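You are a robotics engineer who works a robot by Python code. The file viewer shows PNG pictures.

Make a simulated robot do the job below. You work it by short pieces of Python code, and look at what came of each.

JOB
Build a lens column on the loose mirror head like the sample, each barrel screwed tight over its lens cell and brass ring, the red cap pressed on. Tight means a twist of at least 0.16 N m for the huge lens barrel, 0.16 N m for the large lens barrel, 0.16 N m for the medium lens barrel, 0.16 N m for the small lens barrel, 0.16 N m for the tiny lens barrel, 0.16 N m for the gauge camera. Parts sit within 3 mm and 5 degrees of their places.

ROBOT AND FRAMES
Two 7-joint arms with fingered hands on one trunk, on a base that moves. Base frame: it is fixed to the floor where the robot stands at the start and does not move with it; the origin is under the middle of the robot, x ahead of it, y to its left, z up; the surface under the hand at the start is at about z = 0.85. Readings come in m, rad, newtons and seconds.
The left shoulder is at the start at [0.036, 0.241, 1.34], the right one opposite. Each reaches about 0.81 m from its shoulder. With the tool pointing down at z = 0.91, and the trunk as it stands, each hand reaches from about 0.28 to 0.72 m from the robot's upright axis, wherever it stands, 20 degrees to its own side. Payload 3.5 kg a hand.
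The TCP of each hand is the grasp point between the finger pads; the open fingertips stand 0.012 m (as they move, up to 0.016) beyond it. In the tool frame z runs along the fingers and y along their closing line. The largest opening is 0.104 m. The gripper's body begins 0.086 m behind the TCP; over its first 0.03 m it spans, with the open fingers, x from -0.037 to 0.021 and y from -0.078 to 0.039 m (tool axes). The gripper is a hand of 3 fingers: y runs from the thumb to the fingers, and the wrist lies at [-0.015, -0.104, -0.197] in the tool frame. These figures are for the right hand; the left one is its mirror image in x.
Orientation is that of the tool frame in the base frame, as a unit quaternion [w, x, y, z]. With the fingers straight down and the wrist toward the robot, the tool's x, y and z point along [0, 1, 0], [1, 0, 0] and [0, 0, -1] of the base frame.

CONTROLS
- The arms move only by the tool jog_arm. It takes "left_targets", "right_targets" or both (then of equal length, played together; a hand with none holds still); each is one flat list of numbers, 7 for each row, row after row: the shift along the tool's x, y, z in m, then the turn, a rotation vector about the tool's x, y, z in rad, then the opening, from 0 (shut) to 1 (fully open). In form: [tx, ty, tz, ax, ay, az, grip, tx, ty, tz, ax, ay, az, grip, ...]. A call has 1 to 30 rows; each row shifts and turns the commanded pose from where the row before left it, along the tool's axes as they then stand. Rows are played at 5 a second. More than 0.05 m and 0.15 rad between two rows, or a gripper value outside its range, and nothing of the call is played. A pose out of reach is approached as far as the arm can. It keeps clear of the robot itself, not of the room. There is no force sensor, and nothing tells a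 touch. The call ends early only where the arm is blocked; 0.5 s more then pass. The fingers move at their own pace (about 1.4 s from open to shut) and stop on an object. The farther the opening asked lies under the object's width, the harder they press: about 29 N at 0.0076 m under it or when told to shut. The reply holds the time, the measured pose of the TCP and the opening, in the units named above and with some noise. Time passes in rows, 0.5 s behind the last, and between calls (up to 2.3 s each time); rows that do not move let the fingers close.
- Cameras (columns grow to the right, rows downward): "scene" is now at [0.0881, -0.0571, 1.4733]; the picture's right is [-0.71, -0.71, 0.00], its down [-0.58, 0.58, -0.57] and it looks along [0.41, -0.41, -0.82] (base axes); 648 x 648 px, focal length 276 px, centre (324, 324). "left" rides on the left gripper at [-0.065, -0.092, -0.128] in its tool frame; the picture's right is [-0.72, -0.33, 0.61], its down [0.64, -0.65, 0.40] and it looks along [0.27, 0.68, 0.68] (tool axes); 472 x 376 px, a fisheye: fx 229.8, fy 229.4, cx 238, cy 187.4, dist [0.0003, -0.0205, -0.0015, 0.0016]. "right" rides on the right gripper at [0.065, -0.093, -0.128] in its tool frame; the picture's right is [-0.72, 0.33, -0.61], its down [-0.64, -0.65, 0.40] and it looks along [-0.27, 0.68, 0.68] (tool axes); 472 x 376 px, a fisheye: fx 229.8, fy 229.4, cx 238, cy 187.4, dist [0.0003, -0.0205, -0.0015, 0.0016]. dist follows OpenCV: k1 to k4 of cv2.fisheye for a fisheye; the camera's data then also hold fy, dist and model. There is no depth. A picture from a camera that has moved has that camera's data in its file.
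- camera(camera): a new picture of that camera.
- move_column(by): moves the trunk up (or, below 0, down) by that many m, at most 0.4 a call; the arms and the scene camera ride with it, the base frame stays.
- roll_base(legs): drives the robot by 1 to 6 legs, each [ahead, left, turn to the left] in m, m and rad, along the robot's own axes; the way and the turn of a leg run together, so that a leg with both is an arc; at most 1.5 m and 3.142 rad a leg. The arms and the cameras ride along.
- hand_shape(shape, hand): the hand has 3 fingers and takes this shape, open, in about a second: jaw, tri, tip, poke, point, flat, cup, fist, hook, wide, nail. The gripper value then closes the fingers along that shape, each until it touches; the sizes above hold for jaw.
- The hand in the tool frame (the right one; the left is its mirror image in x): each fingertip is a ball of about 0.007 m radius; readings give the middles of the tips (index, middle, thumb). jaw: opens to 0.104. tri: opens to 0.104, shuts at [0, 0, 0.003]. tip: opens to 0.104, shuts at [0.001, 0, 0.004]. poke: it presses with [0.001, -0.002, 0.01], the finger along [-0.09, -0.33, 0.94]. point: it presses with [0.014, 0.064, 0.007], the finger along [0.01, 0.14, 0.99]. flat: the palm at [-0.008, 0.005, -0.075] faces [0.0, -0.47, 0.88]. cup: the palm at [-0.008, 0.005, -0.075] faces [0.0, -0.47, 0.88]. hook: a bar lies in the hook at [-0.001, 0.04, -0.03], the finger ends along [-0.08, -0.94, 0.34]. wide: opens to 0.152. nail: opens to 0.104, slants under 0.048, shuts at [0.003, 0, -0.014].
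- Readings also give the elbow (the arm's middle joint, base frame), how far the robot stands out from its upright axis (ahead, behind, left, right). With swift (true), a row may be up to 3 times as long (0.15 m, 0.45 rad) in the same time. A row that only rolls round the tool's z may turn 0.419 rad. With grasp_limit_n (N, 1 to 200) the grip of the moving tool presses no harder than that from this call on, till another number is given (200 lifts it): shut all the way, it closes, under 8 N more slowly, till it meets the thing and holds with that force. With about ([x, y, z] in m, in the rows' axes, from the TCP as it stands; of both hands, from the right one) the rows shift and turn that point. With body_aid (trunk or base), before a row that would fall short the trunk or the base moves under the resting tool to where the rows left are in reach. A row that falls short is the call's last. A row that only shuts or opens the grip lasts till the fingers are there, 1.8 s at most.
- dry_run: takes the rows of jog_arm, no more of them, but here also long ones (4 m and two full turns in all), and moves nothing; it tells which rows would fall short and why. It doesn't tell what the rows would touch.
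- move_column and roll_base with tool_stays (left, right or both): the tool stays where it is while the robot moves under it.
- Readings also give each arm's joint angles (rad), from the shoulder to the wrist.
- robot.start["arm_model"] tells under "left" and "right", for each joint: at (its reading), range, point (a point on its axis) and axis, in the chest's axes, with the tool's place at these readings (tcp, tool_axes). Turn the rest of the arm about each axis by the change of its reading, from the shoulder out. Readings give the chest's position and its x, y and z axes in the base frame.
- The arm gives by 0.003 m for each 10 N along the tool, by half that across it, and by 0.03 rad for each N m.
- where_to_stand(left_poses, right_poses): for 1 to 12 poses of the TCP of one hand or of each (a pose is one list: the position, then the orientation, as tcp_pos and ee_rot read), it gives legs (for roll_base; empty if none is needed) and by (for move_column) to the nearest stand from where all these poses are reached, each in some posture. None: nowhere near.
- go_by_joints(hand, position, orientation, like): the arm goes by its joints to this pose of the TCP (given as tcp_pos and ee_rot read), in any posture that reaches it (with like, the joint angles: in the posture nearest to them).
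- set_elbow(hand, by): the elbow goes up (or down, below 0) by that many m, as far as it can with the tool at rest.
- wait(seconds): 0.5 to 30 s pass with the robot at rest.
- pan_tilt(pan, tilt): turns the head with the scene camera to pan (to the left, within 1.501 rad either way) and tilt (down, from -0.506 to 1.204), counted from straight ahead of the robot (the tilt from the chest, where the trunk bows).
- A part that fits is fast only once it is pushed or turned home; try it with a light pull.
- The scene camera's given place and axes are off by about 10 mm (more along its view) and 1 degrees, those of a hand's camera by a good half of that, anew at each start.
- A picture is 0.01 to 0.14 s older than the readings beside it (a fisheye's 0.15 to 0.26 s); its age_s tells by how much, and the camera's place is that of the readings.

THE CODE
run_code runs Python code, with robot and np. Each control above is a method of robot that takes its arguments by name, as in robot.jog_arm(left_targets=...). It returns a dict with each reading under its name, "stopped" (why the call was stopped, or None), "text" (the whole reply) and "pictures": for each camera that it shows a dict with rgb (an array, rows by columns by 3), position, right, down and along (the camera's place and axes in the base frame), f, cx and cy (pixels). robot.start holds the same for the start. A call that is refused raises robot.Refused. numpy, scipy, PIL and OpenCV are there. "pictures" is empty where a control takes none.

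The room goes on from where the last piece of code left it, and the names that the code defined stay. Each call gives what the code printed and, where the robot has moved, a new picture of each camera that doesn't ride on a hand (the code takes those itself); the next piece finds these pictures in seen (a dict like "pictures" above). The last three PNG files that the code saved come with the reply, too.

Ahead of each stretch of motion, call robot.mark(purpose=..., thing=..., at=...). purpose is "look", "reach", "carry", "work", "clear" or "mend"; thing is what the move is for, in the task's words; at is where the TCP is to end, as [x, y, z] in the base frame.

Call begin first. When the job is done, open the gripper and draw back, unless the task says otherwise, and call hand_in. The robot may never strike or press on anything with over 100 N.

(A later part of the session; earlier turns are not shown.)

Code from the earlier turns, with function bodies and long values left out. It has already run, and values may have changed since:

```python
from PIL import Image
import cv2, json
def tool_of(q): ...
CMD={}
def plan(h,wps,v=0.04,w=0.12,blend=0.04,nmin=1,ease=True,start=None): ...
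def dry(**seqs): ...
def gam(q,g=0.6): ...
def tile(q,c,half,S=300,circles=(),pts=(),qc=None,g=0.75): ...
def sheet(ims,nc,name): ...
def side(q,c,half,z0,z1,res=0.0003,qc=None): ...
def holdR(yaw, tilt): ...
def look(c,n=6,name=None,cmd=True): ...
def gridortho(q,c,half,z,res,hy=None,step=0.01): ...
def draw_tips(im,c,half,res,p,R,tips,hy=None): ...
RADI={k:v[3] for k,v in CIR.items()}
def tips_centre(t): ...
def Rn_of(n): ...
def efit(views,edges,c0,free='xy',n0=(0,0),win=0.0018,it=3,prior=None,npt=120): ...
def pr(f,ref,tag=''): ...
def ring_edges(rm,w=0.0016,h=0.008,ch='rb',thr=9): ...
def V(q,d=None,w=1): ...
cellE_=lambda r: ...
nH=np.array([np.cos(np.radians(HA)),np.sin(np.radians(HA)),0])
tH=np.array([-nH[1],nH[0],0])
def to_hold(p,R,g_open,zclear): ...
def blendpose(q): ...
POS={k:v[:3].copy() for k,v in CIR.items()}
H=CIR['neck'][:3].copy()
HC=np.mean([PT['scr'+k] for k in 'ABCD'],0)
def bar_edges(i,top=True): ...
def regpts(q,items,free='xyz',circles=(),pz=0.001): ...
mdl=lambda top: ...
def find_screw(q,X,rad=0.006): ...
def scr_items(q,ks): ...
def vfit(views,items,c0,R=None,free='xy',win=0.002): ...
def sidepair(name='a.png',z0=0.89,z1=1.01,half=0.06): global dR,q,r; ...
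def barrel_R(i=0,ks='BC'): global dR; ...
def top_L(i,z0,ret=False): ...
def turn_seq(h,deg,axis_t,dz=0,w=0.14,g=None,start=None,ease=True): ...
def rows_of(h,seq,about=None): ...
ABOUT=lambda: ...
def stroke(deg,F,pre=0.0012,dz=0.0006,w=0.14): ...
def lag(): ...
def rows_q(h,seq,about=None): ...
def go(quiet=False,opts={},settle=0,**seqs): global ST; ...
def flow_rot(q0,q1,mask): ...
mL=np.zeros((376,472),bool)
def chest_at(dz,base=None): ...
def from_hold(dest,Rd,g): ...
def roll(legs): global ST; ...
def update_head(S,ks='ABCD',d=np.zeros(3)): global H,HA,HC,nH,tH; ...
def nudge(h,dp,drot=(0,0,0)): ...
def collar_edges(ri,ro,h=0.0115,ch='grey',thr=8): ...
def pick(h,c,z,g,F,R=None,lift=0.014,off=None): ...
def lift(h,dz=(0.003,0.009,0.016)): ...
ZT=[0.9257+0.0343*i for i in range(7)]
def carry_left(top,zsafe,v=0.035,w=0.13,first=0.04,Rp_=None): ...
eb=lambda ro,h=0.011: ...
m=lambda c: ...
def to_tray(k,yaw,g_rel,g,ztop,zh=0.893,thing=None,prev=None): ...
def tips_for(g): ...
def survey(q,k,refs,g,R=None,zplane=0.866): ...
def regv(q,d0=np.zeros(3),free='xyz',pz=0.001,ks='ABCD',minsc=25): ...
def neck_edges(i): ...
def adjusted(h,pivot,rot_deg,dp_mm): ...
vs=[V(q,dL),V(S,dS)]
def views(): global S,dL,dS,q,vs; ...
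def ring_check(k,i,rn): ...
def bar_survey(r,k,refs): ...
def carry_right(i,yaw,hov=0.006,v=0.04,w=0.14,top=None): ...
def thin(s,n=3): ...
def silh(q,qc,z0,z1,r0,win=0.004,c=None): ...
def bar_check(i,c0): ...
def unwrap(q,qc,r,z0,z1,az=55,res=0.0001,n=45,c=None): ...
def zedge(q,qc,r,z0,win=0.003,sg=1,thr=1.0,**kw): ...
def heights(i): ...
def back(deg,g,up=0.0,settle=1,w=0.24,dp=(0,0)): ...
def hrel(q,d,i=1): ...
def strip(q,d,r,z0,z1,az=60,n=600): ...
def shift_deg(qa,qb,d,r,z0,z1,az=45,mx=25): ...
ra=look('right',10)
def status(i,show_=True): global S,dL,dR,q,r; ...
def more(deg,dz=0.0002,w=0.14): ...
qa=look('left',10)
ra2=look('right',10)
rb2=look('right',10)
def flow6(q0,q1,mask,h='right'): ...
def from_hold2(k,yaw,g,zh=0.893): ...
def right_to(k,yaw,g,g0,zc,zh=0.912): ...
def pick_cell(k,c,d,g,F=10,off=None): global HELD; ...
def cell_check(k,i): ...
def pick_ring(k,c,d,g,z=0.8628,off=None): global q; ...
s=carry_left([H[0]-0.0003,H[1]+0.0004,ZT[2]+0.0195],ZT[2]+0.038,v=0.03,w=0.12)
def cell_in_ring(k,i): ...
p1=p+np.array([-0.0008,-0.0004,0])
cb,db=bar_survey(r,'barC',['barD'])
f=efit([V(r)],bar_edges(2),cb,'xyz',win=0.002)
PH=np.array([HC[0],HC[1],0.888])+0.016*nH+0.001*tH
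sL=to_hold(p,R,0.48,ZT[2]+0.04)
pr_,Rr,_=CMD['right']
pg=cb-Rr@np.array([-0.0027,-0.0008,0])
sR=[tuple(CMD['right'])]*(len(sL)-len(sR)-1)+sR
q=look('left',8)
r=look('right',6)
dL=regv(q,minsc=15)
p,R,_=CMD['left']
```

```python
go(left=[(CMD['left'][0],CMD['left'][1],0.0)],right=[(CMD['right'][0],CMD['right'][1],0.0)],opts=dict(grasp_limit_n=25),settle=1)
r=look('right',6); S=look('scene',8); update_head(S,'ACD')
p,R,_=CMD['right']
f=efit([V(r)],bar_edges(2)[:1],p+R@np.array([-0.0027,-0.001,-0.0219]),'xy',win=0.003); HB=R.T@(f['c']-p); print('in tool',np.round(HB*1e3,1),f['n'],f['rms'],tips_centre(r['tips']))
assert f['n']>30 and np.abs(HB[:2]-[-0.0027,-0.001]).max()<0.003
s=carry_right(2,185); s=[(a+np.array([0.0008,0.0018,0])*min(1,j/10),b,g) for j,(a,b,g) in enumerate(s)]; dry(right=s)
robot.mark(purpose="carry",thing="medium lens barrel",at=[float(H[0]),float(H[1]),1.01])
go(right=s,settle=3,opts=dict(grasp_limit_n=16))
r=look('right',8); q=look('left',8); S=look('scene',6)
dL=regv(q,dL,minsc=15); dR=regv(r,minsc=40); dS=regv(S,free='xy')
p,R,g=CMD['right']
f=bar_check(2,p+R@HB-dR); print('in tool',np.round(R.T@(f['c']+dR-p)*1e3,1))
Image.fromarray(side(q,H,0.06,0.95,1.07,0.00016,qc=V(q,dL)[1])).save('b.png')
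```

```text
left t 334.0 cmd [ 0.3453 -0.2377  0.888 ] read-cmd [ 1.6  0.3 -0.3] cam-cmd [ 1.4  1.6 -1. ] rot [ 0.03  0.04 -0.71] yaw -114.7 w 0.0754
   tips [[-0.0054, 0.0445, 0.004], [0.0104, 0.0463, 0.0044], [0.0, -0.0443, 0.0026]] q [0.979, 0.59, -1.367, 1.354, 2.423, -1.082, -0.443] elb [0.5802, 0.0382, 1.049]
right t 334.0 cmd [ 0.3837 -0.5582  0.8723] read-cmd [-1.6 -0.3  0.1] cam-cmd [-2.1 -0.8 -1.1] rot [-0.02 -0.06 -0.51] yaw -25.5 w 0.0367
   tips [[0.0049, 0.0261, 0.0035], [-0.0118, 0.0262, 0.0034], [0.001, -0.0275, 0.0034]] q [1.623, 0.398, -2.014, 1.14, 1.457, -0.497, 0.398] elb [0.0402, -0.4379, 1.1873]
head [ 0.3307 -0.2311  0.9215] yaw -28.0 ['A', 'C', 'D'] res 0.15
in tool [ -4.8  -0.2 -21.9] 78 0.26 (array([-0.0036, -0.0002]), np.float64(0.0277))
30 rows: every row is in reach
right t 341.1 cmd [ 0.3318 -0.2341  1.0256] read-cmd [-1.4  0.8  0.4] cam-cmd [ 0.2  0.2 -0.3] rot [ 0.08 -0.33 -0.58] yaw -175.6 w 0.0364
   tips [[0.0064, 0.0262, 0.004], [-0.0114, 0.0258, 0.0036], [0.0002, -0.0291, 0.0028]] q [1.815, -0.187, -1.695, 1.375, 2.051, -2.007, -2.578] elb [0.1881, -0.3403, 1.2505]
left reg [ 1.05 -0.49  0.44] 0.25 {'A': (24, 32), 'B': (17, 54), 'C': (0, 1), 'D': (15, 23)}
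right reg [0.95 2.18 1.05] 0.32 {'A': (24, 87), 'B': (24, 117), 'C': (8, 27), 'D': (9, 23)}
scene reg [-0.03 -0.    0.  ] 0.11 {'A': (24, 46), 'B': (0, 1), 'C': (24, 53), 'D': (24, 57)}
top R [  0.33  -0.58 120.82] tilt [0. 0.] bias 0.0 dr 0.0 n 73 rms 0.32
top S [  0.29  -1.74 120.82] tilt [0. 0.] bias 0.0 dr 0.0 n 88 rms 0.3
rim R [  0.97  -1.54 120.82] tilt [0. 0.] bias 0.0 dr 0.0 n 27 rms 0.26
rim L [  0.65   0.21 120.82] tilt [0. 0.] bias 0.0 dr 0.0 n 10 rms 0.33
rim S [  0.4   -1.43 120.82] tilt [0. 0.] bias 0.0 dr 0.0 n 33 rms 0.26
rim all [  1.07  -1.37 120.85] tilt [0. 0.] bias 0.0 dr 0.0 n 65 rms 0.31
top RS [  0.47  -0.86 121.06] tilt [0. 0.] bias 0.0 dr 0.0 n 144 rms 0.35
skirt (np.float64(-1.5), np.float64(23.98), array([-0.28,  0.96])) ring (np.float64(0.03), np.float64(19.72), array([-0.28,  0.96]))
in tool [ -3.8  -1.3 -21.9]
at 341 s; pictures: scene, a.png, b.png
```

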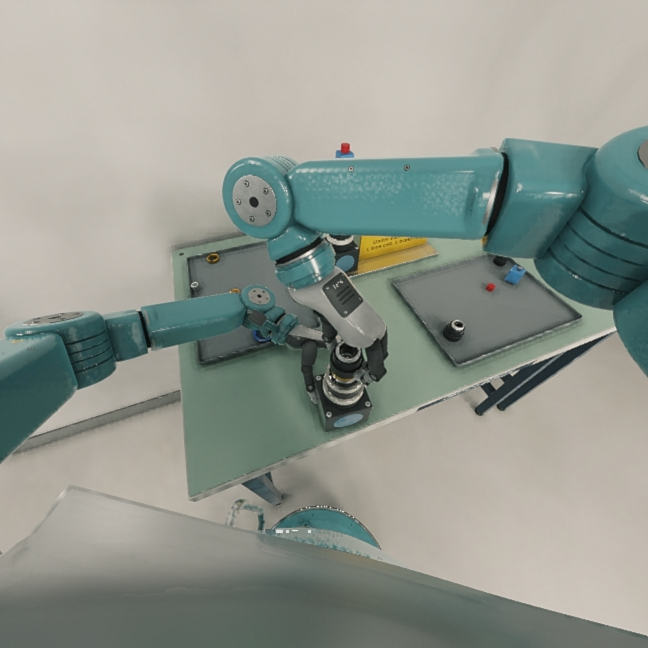

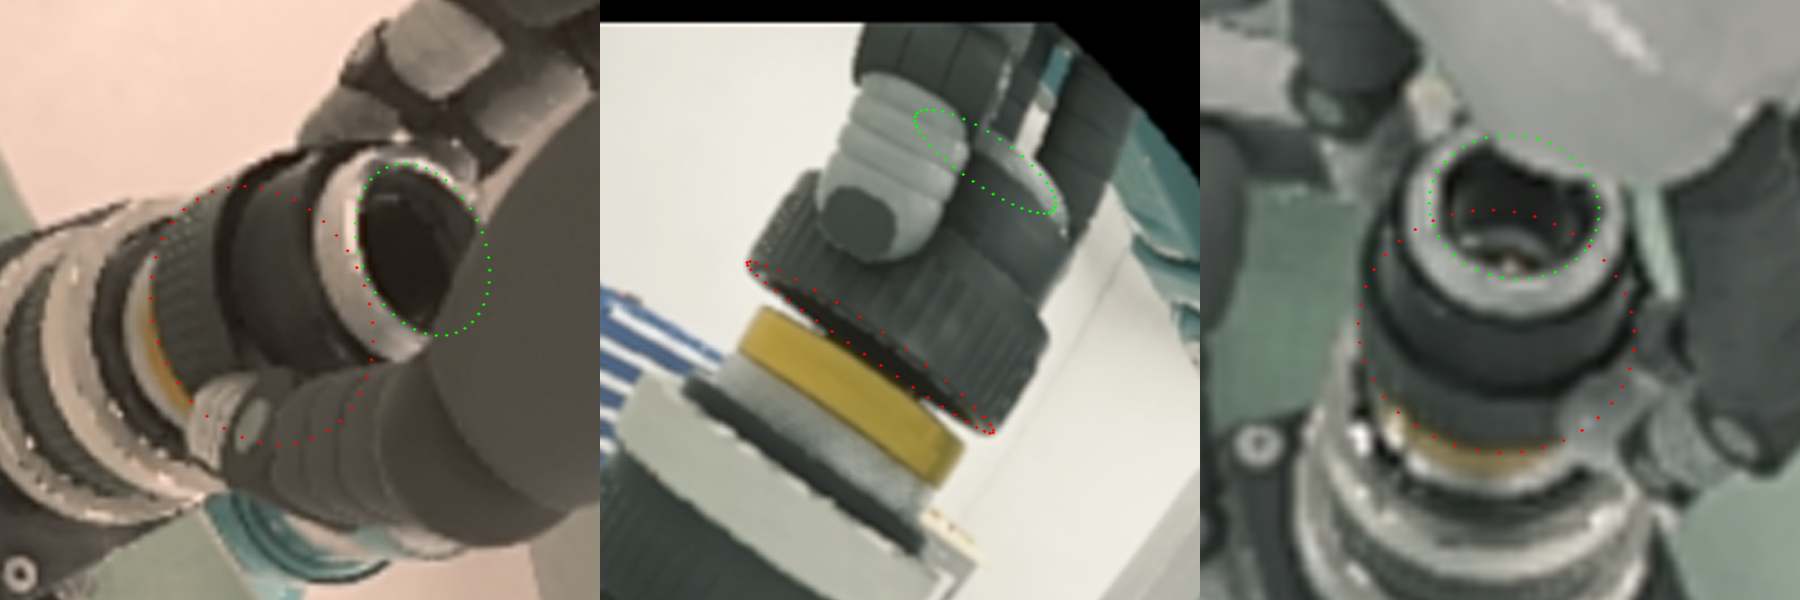

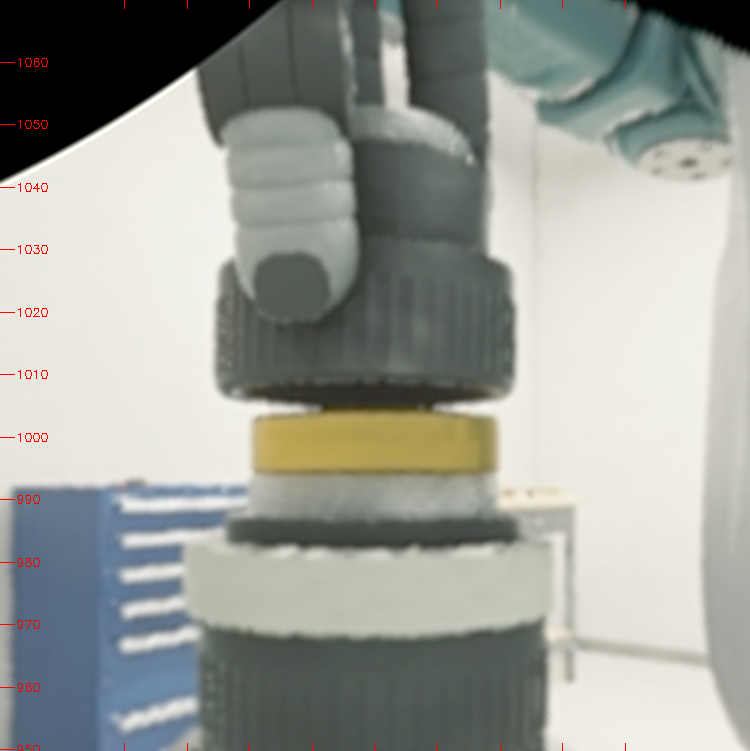

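```python
p,R,g=CMD['right']; p1=p+np.array([-0.0006,0.00135,0])
go(right=[(p1-[0,0,z],R,0.0) for z in (0.0015,0.0035,0.006,0.009,0.012,0.014,0.0152)],settle=2)
def hrel(q,d,i):
    qc=V(q,d)[1]; ro=0.0239-0.00375*i
    a=zedge(q,qc,ro+0.0067,ZT[i+1]-0.039+0.0015,0.003,-1); sh=zedge(q,qc,ro+0.0028,ZT[i+1]-0.005+0.0015,0.003,1); t=zedge(q,qc,ro,ZT[i+1]+0.0015,0.003,1,az=45); b=zedge(q,qc,0.029,ZT[2]-0.0192,0.003,1)
    print('skirt foot %.2f'%((a[0]+0.039-ZT[i+1])*1e3),a[1:],'body top %.2f'%((sh[0]+0.005-ZT[i+1])*1e3),sh[1:],'top %.2f'%((t[0]-ZT[i+1])*1e3),t[1:],'collar2 foot %.2f'%((b[0]-ZT[2]+0.0192)*1e3),b[1:])
qref=look('left',8); status(2)
dR=regv(r,minsc=40); p,R,g=CMD['right']
f=efit([V(r,dR)],bar_edges(2)[:1],p+R@HB-dR,'xy',win=.002); print('in tool',np.round(R.T@(f['c']+dR-p)*1e3,1)); pr(f,np.array([H[0],H[1],ZT[3]]),'barrel top')
```

```text
right t 343.0 cmd [ 0.3312 -0.2328  1.0104] read-cmd [ 0.5  0.7 -0.3] cam-cmd [-1.  -1.3 -0.3] rot [ 0.11 -0.33 -0.55] yaw -175.6 w 0.0364
   tips [[0.0069, 0.0246, 0.0043], [-0.0114, 0.0258, 0.0036], [0.0002, -0.0291, 0.0028]] q [1.784, -0.188, -1.712, 1.379, 2.025, -1.99, -2.58] elb [0.1873, -0.3417, 1.2406]
left reg [ 0.93 -0.53  0.68] 0.51 {'A': (24, 36), 'B': (17, 57), 'C': (0, 1), 'D': (14, 24)}
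skirt foot 1.62 (36, np.float64(0.13)) body top 1.01 (25, np.float64(0.24)) top 0.92 (13, np.float64(0.22)) collar2 foot -1.53 (43, np.float64(0.23))
left cam turn (array([0.018, 0.027, 0.01 ]), 54, 55) (array([0.009, 0.005, 0.007]), 46, 46)
right reg [1.5  2.95 1.21] 0.55 {'A': (24, 120), 'B': (24, 120), 'C': (9, 22), 'D': (0, 9)}
in tool [ -4.8  -1.2 -21.9]
barrel top [-0.28  0.21  2.53] tilt [0. 0.] bias 0.0 dr 0.0 n 71 rms 0.27
at 343 s; pictures: scene, a.png
```

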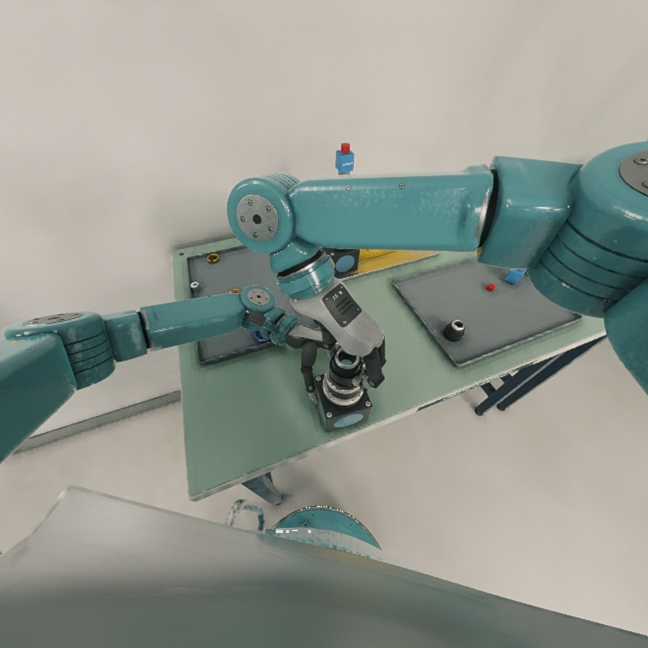

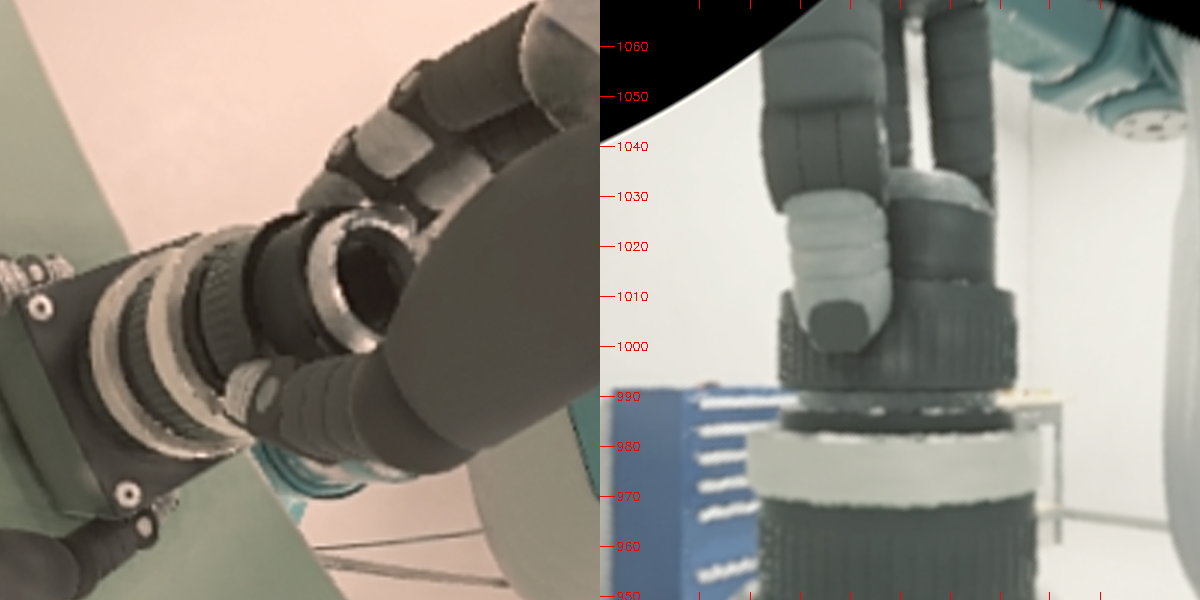

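```python
AX=np.array([-0.0042,-0.0003])
robot.mark(purpose="work",thing="medium lens barrel",at=[float(v) for v in CMD['right'][0]])
stroke(280,16,pre=0.0008,dz=0.0008)
q=look('left',8); dL=regv(q,dL,minsc=15); hrel(q,dL,2); print(flow_rot(qref,q,mL))
def back2(deg,g,up,AXn,w=0.24,cax=None):
    """open, then roll back about the column, ending with the column at AXn in the tool"""
    global AX
    p,R,_=CMD['right']; c0=p+R@np.r_[AX,0] if cax is None else np.r_[cax[:2],p[2]]; p1=c0-R@np.r_[AXn,0]+[0,0,up]; AX=np.array(AXn)
    s=[(p,R,g),(p1,R,g)]; s+=turn_seq('right',deg,AX,0,w=w,g=g,start=list(s[-1]))
    return go(right=s,opts=ABOUT(),settle=2,quiet=True)
def intool(i,dz=0.001):
    global r,dR
    r=look('right',8); dR=regv(r,minsc=40); p,R,g=CMD['right']
    f=efit([V(r,dR)],bar_edges(i)[:1],np.array([H[0],H[1],ZT[i+1]+dz]),'xy',win=.0025); t=R.T@(f['c']+dR-p); print('in tool',np.round(t*1e3,1),f['n'],f['rms'],'cmd axis-H',np.round((p+R@np.r_[AX,0]-H)[:2]*1e3,1)); return t
back2(280,0.58,0.0004,[-0.0024,-0.0005])
t=intool(2,0.002)
```

```text
right t 351.3 cmd [ 0.3353 -0.2292  1.0088] read-cmd [ 0.2 -1.3  0.8] cam-cmd [ 0.2 -0.9 -0.5] rot [-0.37 -0.29 -0.42] yaw -95.4 w 0.0376
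   tips [[0.0046, 0.0249, 0.0041], [-0.0114, 0.0258, 0.0036], [-0.0005, -0.0276, 0.0022]] q [1.861, -0.136, -1.714, 1.93, 1.417, -1.96, 2.728] elb [0.1804, -0.3527, 1.2675]
left reg [ 1.09 -0.21  0.67] 0.48 {'A': (24, 38), 'B': (17, 47), 'C': (0, 2), 'D': (14, 21)}
skirt foot 0.65 (37, np.float64(0.2)) body top 0.30 (17, np.float64(0.18)) top 0.92 (43, np.float64(0.13)) collar2 foot -1.67 (43, np.float64(0.24))
(array([0.057, 0.102, 0.022]), 49, 55)
right reg [1.52 3.24 1.06] 0.66 {'A': (24, 103), 'B': (24, 107), 'C': (2, 15), 'D': (2, 5)}
in tool [ -2.7  -1.  -22.4] 80 0.33 cmd axis-H [0.4 2.5]
at 358 s; pictures: scene
```

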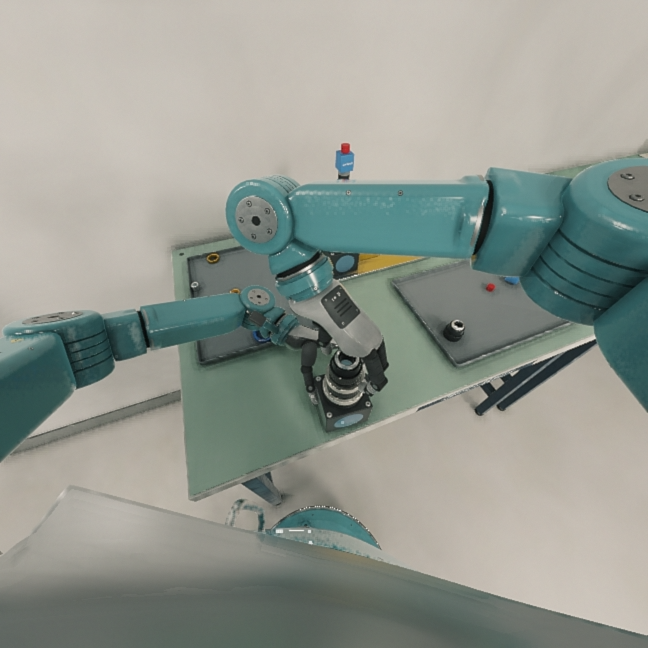

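```python
def after(i):
    global q,dL
    q=look('left',8); dL=regv(q,dL,minsc=15); hrel(q,dL,i); fl=flow_rot(qref,q,mL); print('left turn',fl)
    rr=look('right',6); p,R,g=CMD['right']
    f=efit([V(rr)],bar_edges(i)[:1],p+R@np.array([-0.003,-0.0012,HB[2]]),'xy',win=.003); t=R.T@(f['c']-p); print('barrel in hand',np.round(t*1e3,1),f['n'],f['rms'])
    return f['n']>25 and abs(t[0]+0.003)<0.0028 and abs(fl[0][2])<0.45
for n in (2,3):
    stroke(280,16,pre=0.0004,dz=0.0008)
    if not after(2): print('resistance?'); break
    back2(280,0.58,0.0004,[-0.0024,-0.0005]); t=intool(2,0.001)
    if np.abs(t[:2]-[-0.0027,-0.0013]).max()>0.0015: print('off centre'); break
Image.fromarray(side(q,H,0.06,0.95,1.07,0.00016,qc=V(q,dL)[1])).save('b.png')
```

```text
right t 367.2 cmd [ 0.3335 -0.2293  1.008 ] read-cmd [ 0.7 -0.4 -0.6] cam-cmd [-0.8 -0.9  0.7] rot [-0.1  -0.23 -0.47] yaw -95.5 w 0.0388
   tips [[0.0066, 0.0257, 0.0038], [-0.0109, 0.0266, 0.0039], [0.001, -0.0293, 0.0031]] q [1.808, -0.126, -1.705, 1.934, 1.377, -1.986, 2.724] elb [0.1748, -0.354, 1.2539]
left reg [ 1.02 -0.62  0.76] 0.76 {'A': (24, 36), 'B': (18, 55), 'C': (0, 1), 'D': (15, 20)}
skirt foot -0.14 (34, np.float64(0.24)) body top 4.09 (31, np.float64(0.2)) top 0.05 (43, np.float64(0.13)) collar2 foot -1.73 (43, np.float64(0.26))
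left turn (array([-0.051,  0.108,  0.047]), 47, 55)
barrel in hand [ -3.4  -0.3 -21.9] 77 0.21
right reg [1.28 3.29 0.66] 0.74 {'A': (24, 104), 'B': (24, 99), 'C': (11, 21), 'D': (0, 3)}
in tool [ -2.2  -0.7 -21.8] 64 0.34 cmd axis-H [0.4 2.5]
right t 383.2 cmd [ 0.3335 -0.2292  1.0072] read-cmd [ 1.2 -1.1 -0.2] cam-cmd [ 0.4 -0.9  1.5] rot [-0.18 -0.28 -0.37] yaw -95.4 w 0.0395
   tips [[0.0059, 0.0262, 0.0041], [-0.0119, 0.0276, 0.0047], [0.0006, -0.0277, 0.0025]] q [1.845, -0.129, -1.71, 1.941, 1.405, -1.967, 2.733] elb [0.1755, -0.3525, 1.2551]
left reg [ 1.93 -0.25  1.24] 0.86 {'A': (24, 37), 'B': (18, 55), 'C': (0, 1), 'D': (12, 14)}
skirt foot -1.18 (15, np.float64(0.2)) body top 2.55 (30, np.float64(0.23)) top -1.37 (19, np.float64(0.04)) collar2 foot -2.00 (40, np.float64(0.26))
left turn (array([-0.005,  0.092,  0.002]), 44, 55)
barrel in hand [ -4.    0.7 -21.9] 79 0.27
right reg [1.45 2.91 0.99] 0.72 {'A': (24, 104), 'B': (24, 100), 'C': (9, 15), 'D': (4, 4)}
in tool [ -1.8  -1.8 -23. ] 69 0.34 cmd axis-H [0.4 2.6]
at 390 s; pictures: scene, b.png
```

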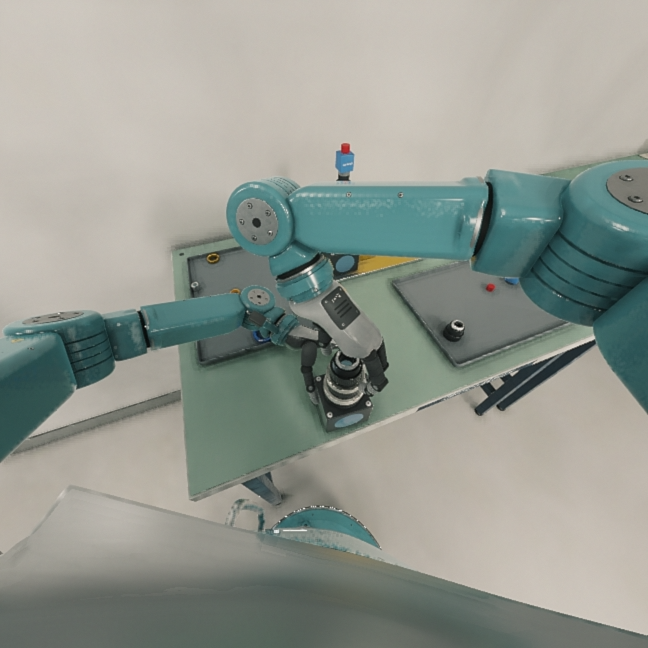

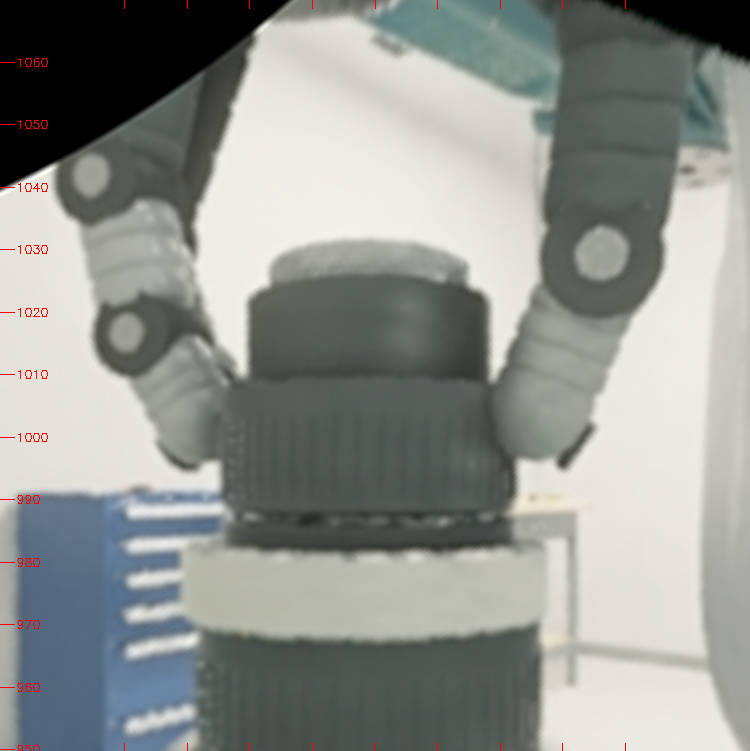

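```python
S=look('scene',8); update_head(S,'AD'); qref=look('left',8)
p,R,g=CMD['right']; CMD['right'][0]=p
stroke(235,16,pre=0.0004,dz=0.0006)
ok=after(2); print(ok)
r=look('right',6); sheet([tile(r,CMD['right'][0],0.06,600),side(q,H,0.06,0.95,1.07,0.0002,qc=V(q,dL)[1])],2,'a.png')
```

```text
head [ 0.3299 -0.2308  0.9215] yaw -26.9 ['A', 'D'] res 0.08
right t 398.0 cmd [ 0.3333 -0.2274  1.0066] read-cmd [ 0.5 -0.2  0.5] cam-cmd [ 0.  -0.5  0.2] rot [-0.24 -0.06 -0.21] yaw -50.2 w 0.0385
   tips [[0.0057, 0.0262, 0.0047], [-0.0108, 0.0267, 0.0043], [-0.0002, -0.0283, 0.0037]] q [1.991, 0.063, -1.822, 2.251, 1.101, -1.548, 2.162] elb [0.1298, -0.3856, 1.3]
left reg [ 1.39 -1.64  0.43] 0.39 {'A': (24, 40), 'B': (17, 57), 'C': (0, 1), 'D': (13, 16)}
skirt foot -0.78 (6, np.float64(0.2)) body top 2.98 (30, np.float64(0.25)) top -1.12 (39, np.float64(0.12)) collar2 foot -1.53 (45, np.float64(0.21))
left turn (array([ 0.069, -0.053, -0.094]), 32, 58)
barrel in hand [ -5.6  -0.4 -21.9] 69 0.29
True
Traceback (most recent call last):
  File "code143", line 5, in <module>
    r=look('right',6); sheet([tile(r,CMD['right'][0],0.06,600),side(q,H,0.06,0.95,1.07,0.0002,qc=V(q,dL)[1])],2,'a.png')
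                       ~~~~~^^^^^^^^^^^^^^^^^^^^^^^^^^^^^^^^^^^^^^^^^^^^^^^^^^^^^^^^^^^^^^^^^^^^^^^^^^^^^^^^^^^^^^^^^^^^
  File "code16", line 71, in sheet
    Image.fromarray(np.vstack([np.hstack(ims[i:i+nc]) for i in range(0,len(ims),nc)])).save(name)
                               ~~~~~~~~~^^^^^^^^^^^^^
ValueError: all the input array dimensions except for the concatenation axis must match exactly, but along dimension 0, the array at index 0 has size 600 and the array at index 1 has size 601
at 398 s; pictures: scene
```

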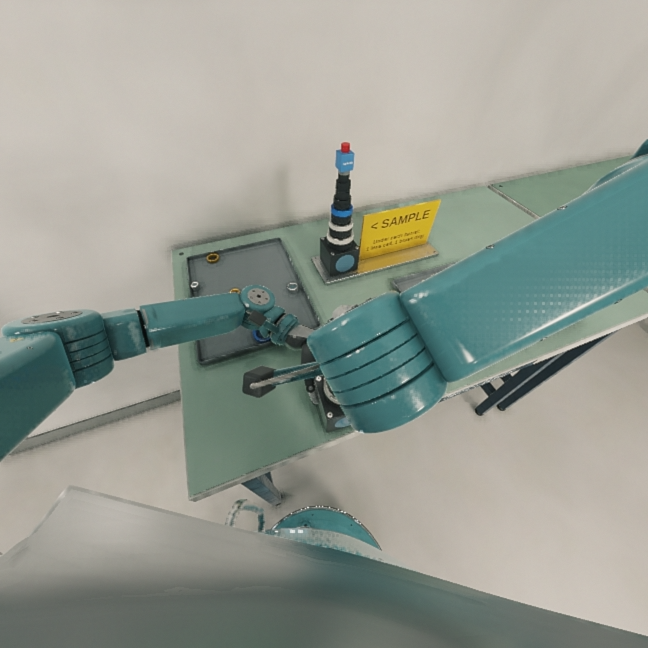

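```python
def sheet(ims,nc,name):
    h=min(i.shape[0] for i in ims); w=min(i.shape[1] for i in ims); ims=[i[:h,:w] for i in ims]
    ims=list(ims)+[np.zeros_like(ims[0])]*(-len(ims)%nc)
    Image.fromarray(np.vstack([np.hstack(ims[i:i+nc]) for i in range(0,len(ims),nc)])).save(name)
def step(deg,i):
    global r,qa,ra
    qa=look('left',8); ra=look('right',8)
    more(deg,0.0,w=0.08); ok=after(i); r=look('right',8)
    sheet([tile(ra,tool_of(ra)[0],0.05,600),tile(r,CMD['right'][0],0.05,600),side(q,H,0.06,ZT[i]-0.04,ZT[i]+0.08,0.0002,qc=V(q,dL)[1])],3,'a.png')
step(12,2)
```

```text
right t 399.2 cmd [ 0.3336 -0.2278  1.0066] read-cmd [-0.1  0.4 -0.6] cam-cmd [ 0.8 -1.1  0.4] rot [-0.44 -0.37 -0.12] yaw -62.1 w 0.0385
   tips [[0.0066, 0.0255, 0.0037], [-0.0108, 0.0267, 0.0043], [-0.002, -0.0277, 0.0028]] q [1.97, -0.003, -1.801, 2.183, 1.187, -1.665, 2.328] elb [0.1454, -0.3732, 1.2967]
left reg [ 1.31 -1.74  0.67] 0.34 {'A': (24, 39), 'B': (18, 51), 'C': (0, 1), 'D': (14, 25)}
skirt foot -1.06 (5, np.float64(0.12)) body top 2.92 (31, np.float64(0.2)) top -1.18 (43, np.float64(0.11)) collar2 foot -1.50 (43, np.float64(0.22))
left turn (array([-0.016, -0.054, -0.127]), 36, 58)
barrel in hand [ -6.   -0.2 -21.9] 78 0.32
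at 399 s; pictures: scene, a.png
```

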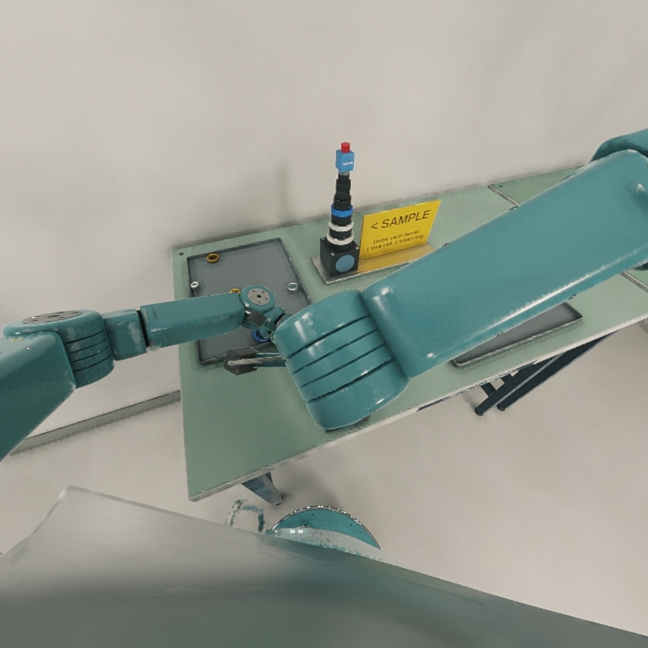

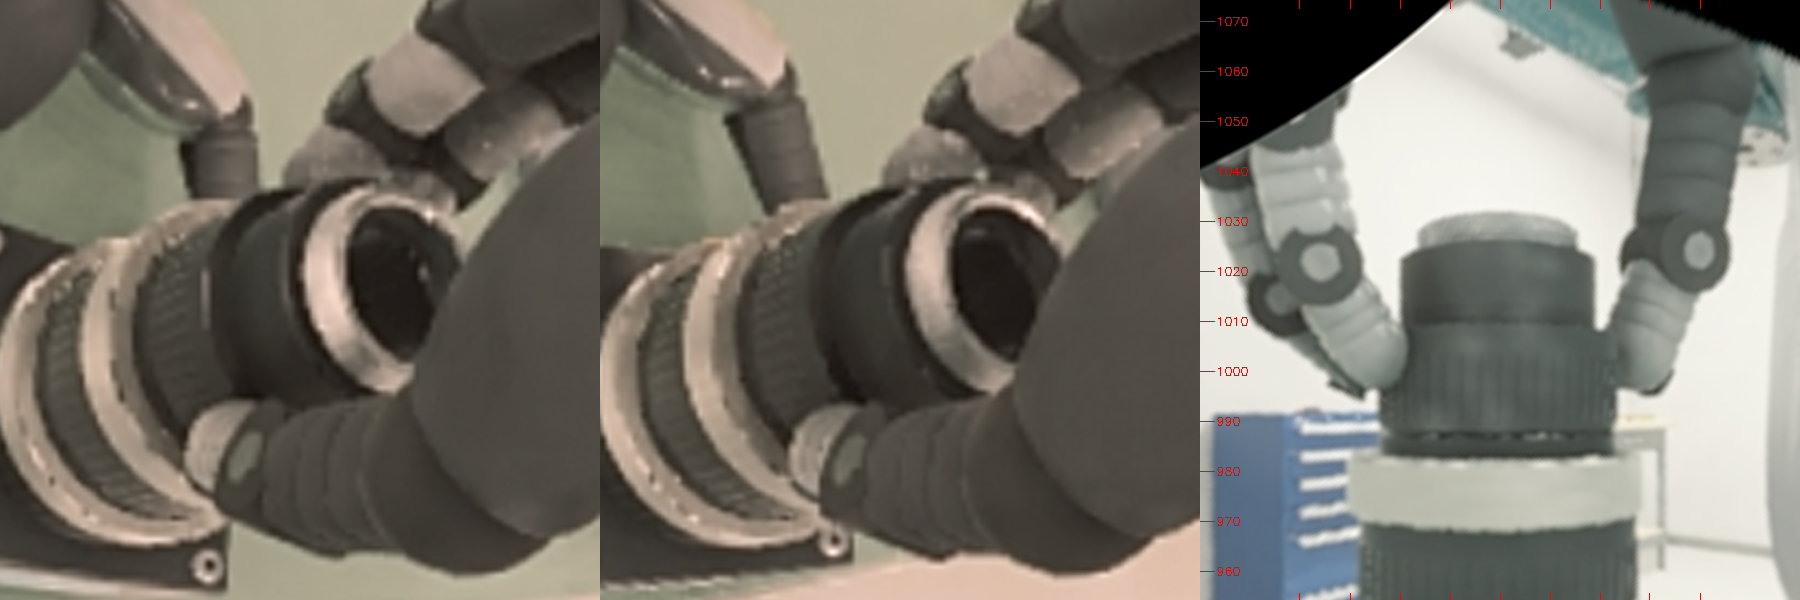

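```python
step(12,2)
```

```text
right t 400.5 cmd [ 0.3337 -0.2283  1.0066] read-cmd [ 1.8 -0.7  0.4] cam-cmd [ 2.6 -0.3  1.1] rot [ 0.12 -0.46 -0.22] yaw -74.2 w 0.0385
   tips [[0.0049, 0.0243, 0.003], [-0.0108, 0.0267, 0.0043], [0.004, -0.0267, 0.0021]] q [1.876, -0.045, -1.73, 2.101, 1.241, -1.838, 2.459] elb [0.1566, -0.3711, 1.2672]
left reg [ 0.21 -1.95  0.63] 0.45 {'A': (24, 39), 'B': (18, 44), 'C': (4, 2), 'D': (13, 20)}
skirt foot -0.64 (11, np.float64(0.21)) body top 3.10 (29, np.float64(0.21)) top -1.06 (45, np.float64(0.14)) collar2 foot -1.21 (45, np.float64(0.19))
left turn (array([-0.116, -0.051, -0.292]), 31, 58)
barrel in hand [  3.   -3.2 -21.9] 32 0.4
at 401 s; pictures: scene, a.png
```

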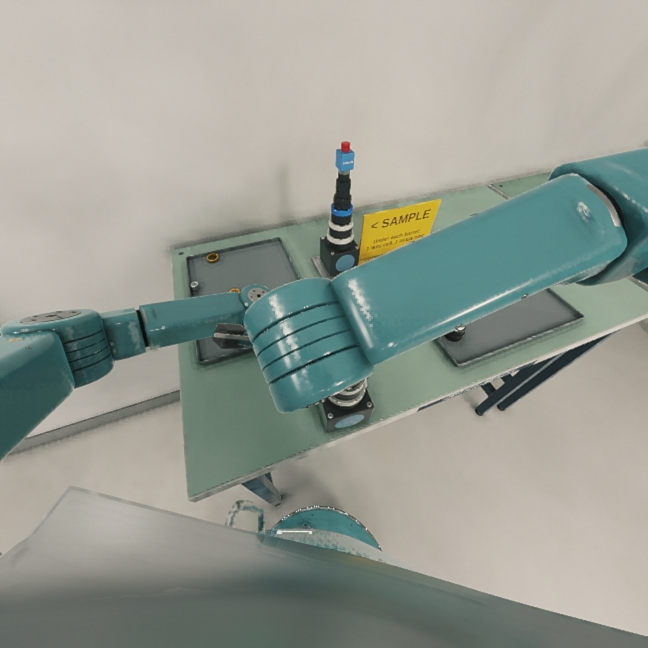

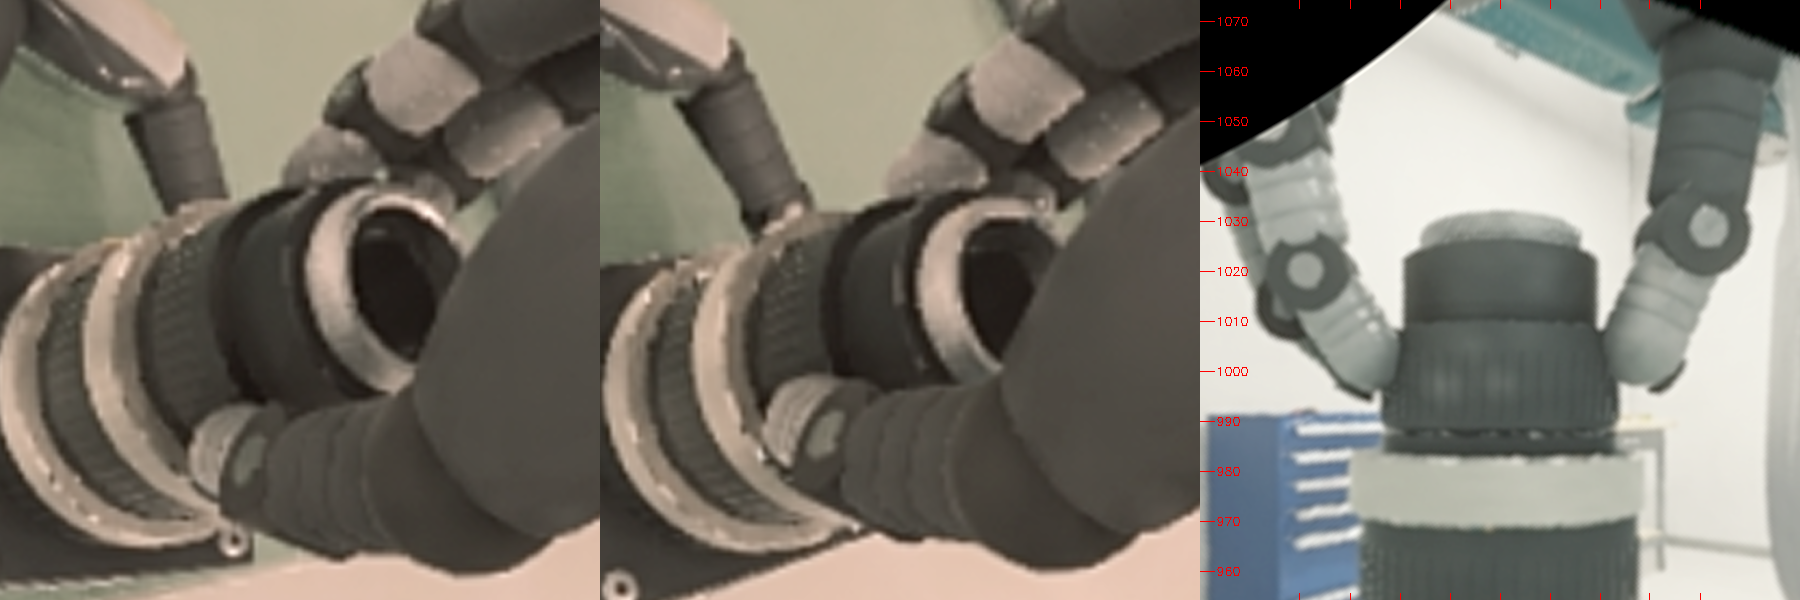

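```python
def release(g,thing):
    global ra2,rb2
    ra2=look('right',10); qa=look('left',10); p,R,_=CMD['right']
    robot.mark(purpose="clear",thing=thing,at=[float(v) for v in p])
    go(right=[(p,R,g)],settle=2)
    rb2=look('right',10); qb=look('left',10); print('left',flow_rot(qa,qb,mL))
    sheet([cv2.resize(gam(x)['rgb'],(944,752),interpolation=cv2.INTER_CUBIC) for x in (ra2,rb2)],2,'a.png')
release(0.6,"medium lens barrel")
mR=np.zeros((376,472),bool); mR[4:115,130:400]=1; mR[305:372,365:410]=1
x=flow6(ra2,rb2,mR)
F=-x[3:]/np.array([1.5e-4,1.5e-4,3e-4]); M=-x[2]/0.03; print('force on hand',np.round(F,1),'twist at TCP %.2f'%M)
```

```text
right t 402.3 cmd [ 0.3337 -0.2283  1.0066] read-cmd [ 0.  -0.9 -0.2] cam-cmd [-0.1 -0.3 -1.3] rot [ 0.13 -0.2  -0.53] yaw -74.5 w 0.0623
   tips [[0.0063, 0.0387, 0.0034], [-0.0114, 0.0381, 0.0037], [0.0, -0.0394, 0.0029]] q [1.874, -0.044, -1.73, 2.103, 1.244, -1.841, 2.463] elb [0.1577, -0.3672, 1.2642]
left (array([ 0.105, -0.055,  0.192]), 41, 55)
turn [ 0.29  0.39 -0.76] +-0.02 shift [-2.3 -0.4 -1.1] 74 / 121
force on hand [15.3  2.8  3.7] twist at TCP 0.44
at 402 s; pictures: scene, a.png
```

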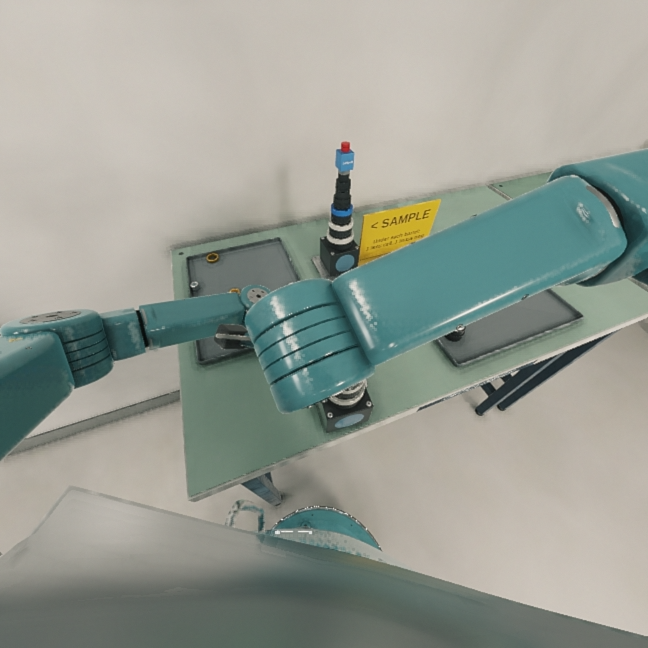

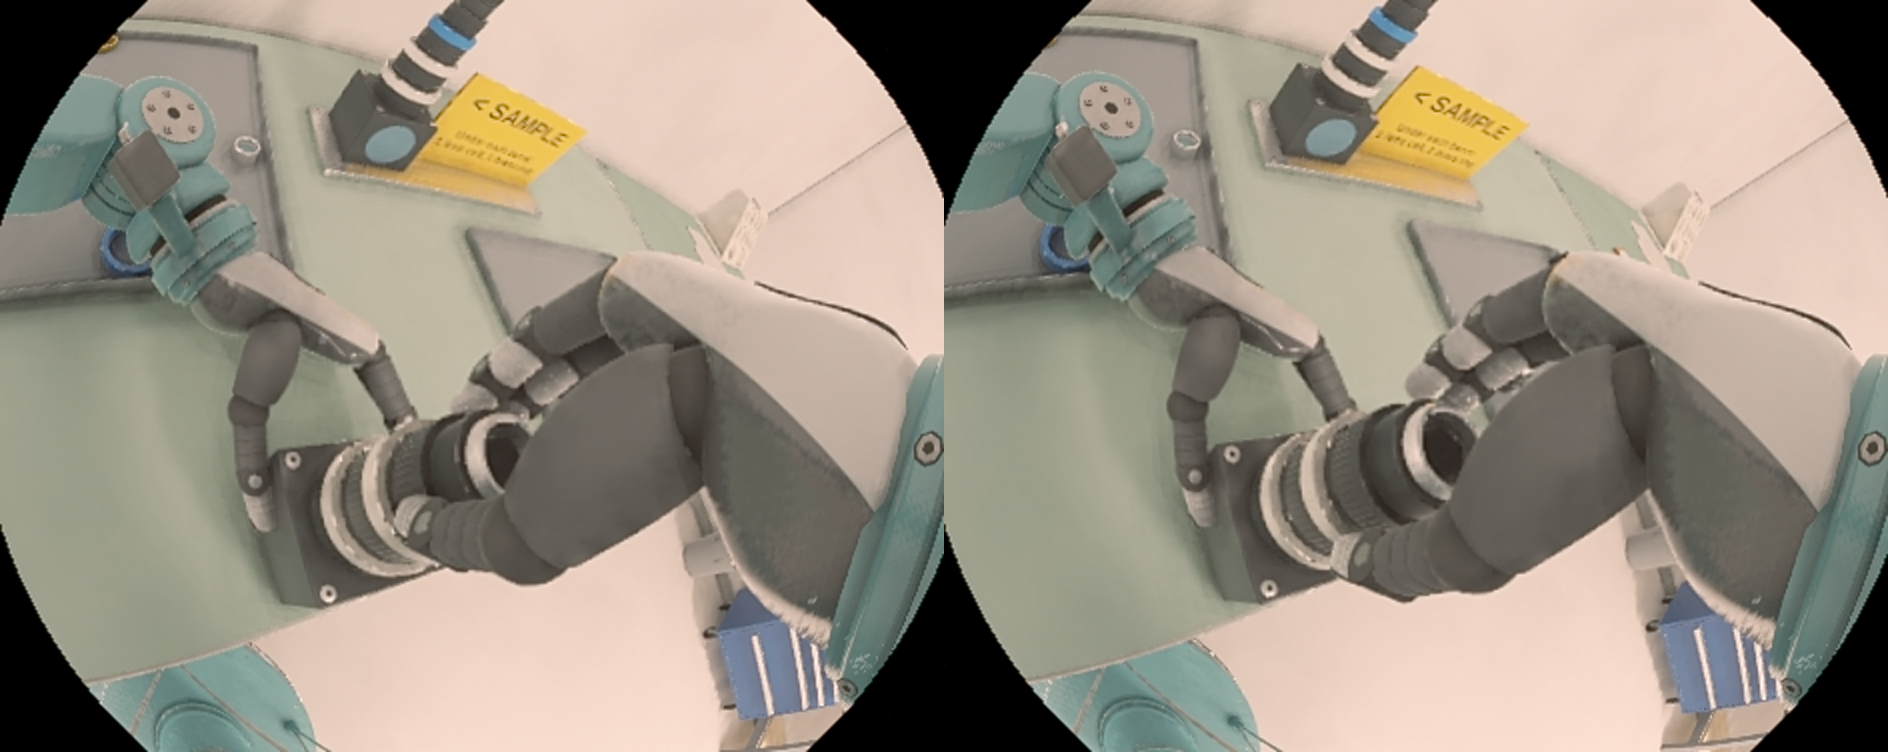

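```python
sR=right_to('barD',-10,0.46,0.6,ZT[3]+0.028); sL=from_hold2('blue',-112,0.53)
sL=[(CMD['left'][0],CMD['left'][1],1.0)]+sL
dry(left=sL,right=sR)
robot.mark(purpose="clear",thing="mirror head",at=[float(v) for v in CMD['left'][0]])
go(left=sL[:1],quiet=True)
robot.mark(purpose="reach",thing="blue collar",at=[float(POS['blue'][0]),float(POS['blue'][1]),0.866])
go(left=sL[1:],right=sR,settle=3)
q=look('left',6); S=look('scene',8); update_head(S,'ACD')
c,d=survey(q,'blue',['ringE','cellD'],0.53)
Image.fromarray(gam(q)['rgb']).resize((944,752),Image.BICUBIC).save('b.png')
```

```text
15 rows: every row is in reach
left t 411.0 cmd [ 0.56   -0.2243  0.893 ] read-cmd [ 1.6 -0.9 -0.4] cam-cmd [ 1.2 -1.2 -1. ] rot [0.08 0.24 0.12] yaw -111.9 w 0.0544
   tips [[-0.0058, 0.0347, 0.0039], [0.0115, 0.033, 0.0043], [-0.0002, -0.0345, 0.0037]] q [1.363, 1.065, -1.576, 1.861, 1.496, -0.709, -0.26] elb [0.6424, 0.1364, 1.158]
right t 411.0 cmd [ 0.2751 -0.5261  0.912 ] read-cmd [-0.8 -0.4 -0.2] cam-cmd [-1.5 -2.5 -0.9] rot [-0.2   0.09 -0.63] yaw -10.6 w 0.0479
   tips [[0.0061, 0.0312, 0.0038], [-0.0107, 0.0308, 0.0042], [0.0, -0.0317, 0.0033]] q [1.742, 0.812, -2.004, 1.625, 1.546, -0.529, 0.058] elb [-0.0827, -0.4528, 1.2128]
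head [ 0.3296 -0.231   0.9215] yaw -26.4 ['A', 'C', 'D'] res 0.2
reg [-0.7  0.6  0.7] 0.3 part [ 0.1  0.3 -0. ]
at 411 s; pictures: scene, a.png, b.png
```

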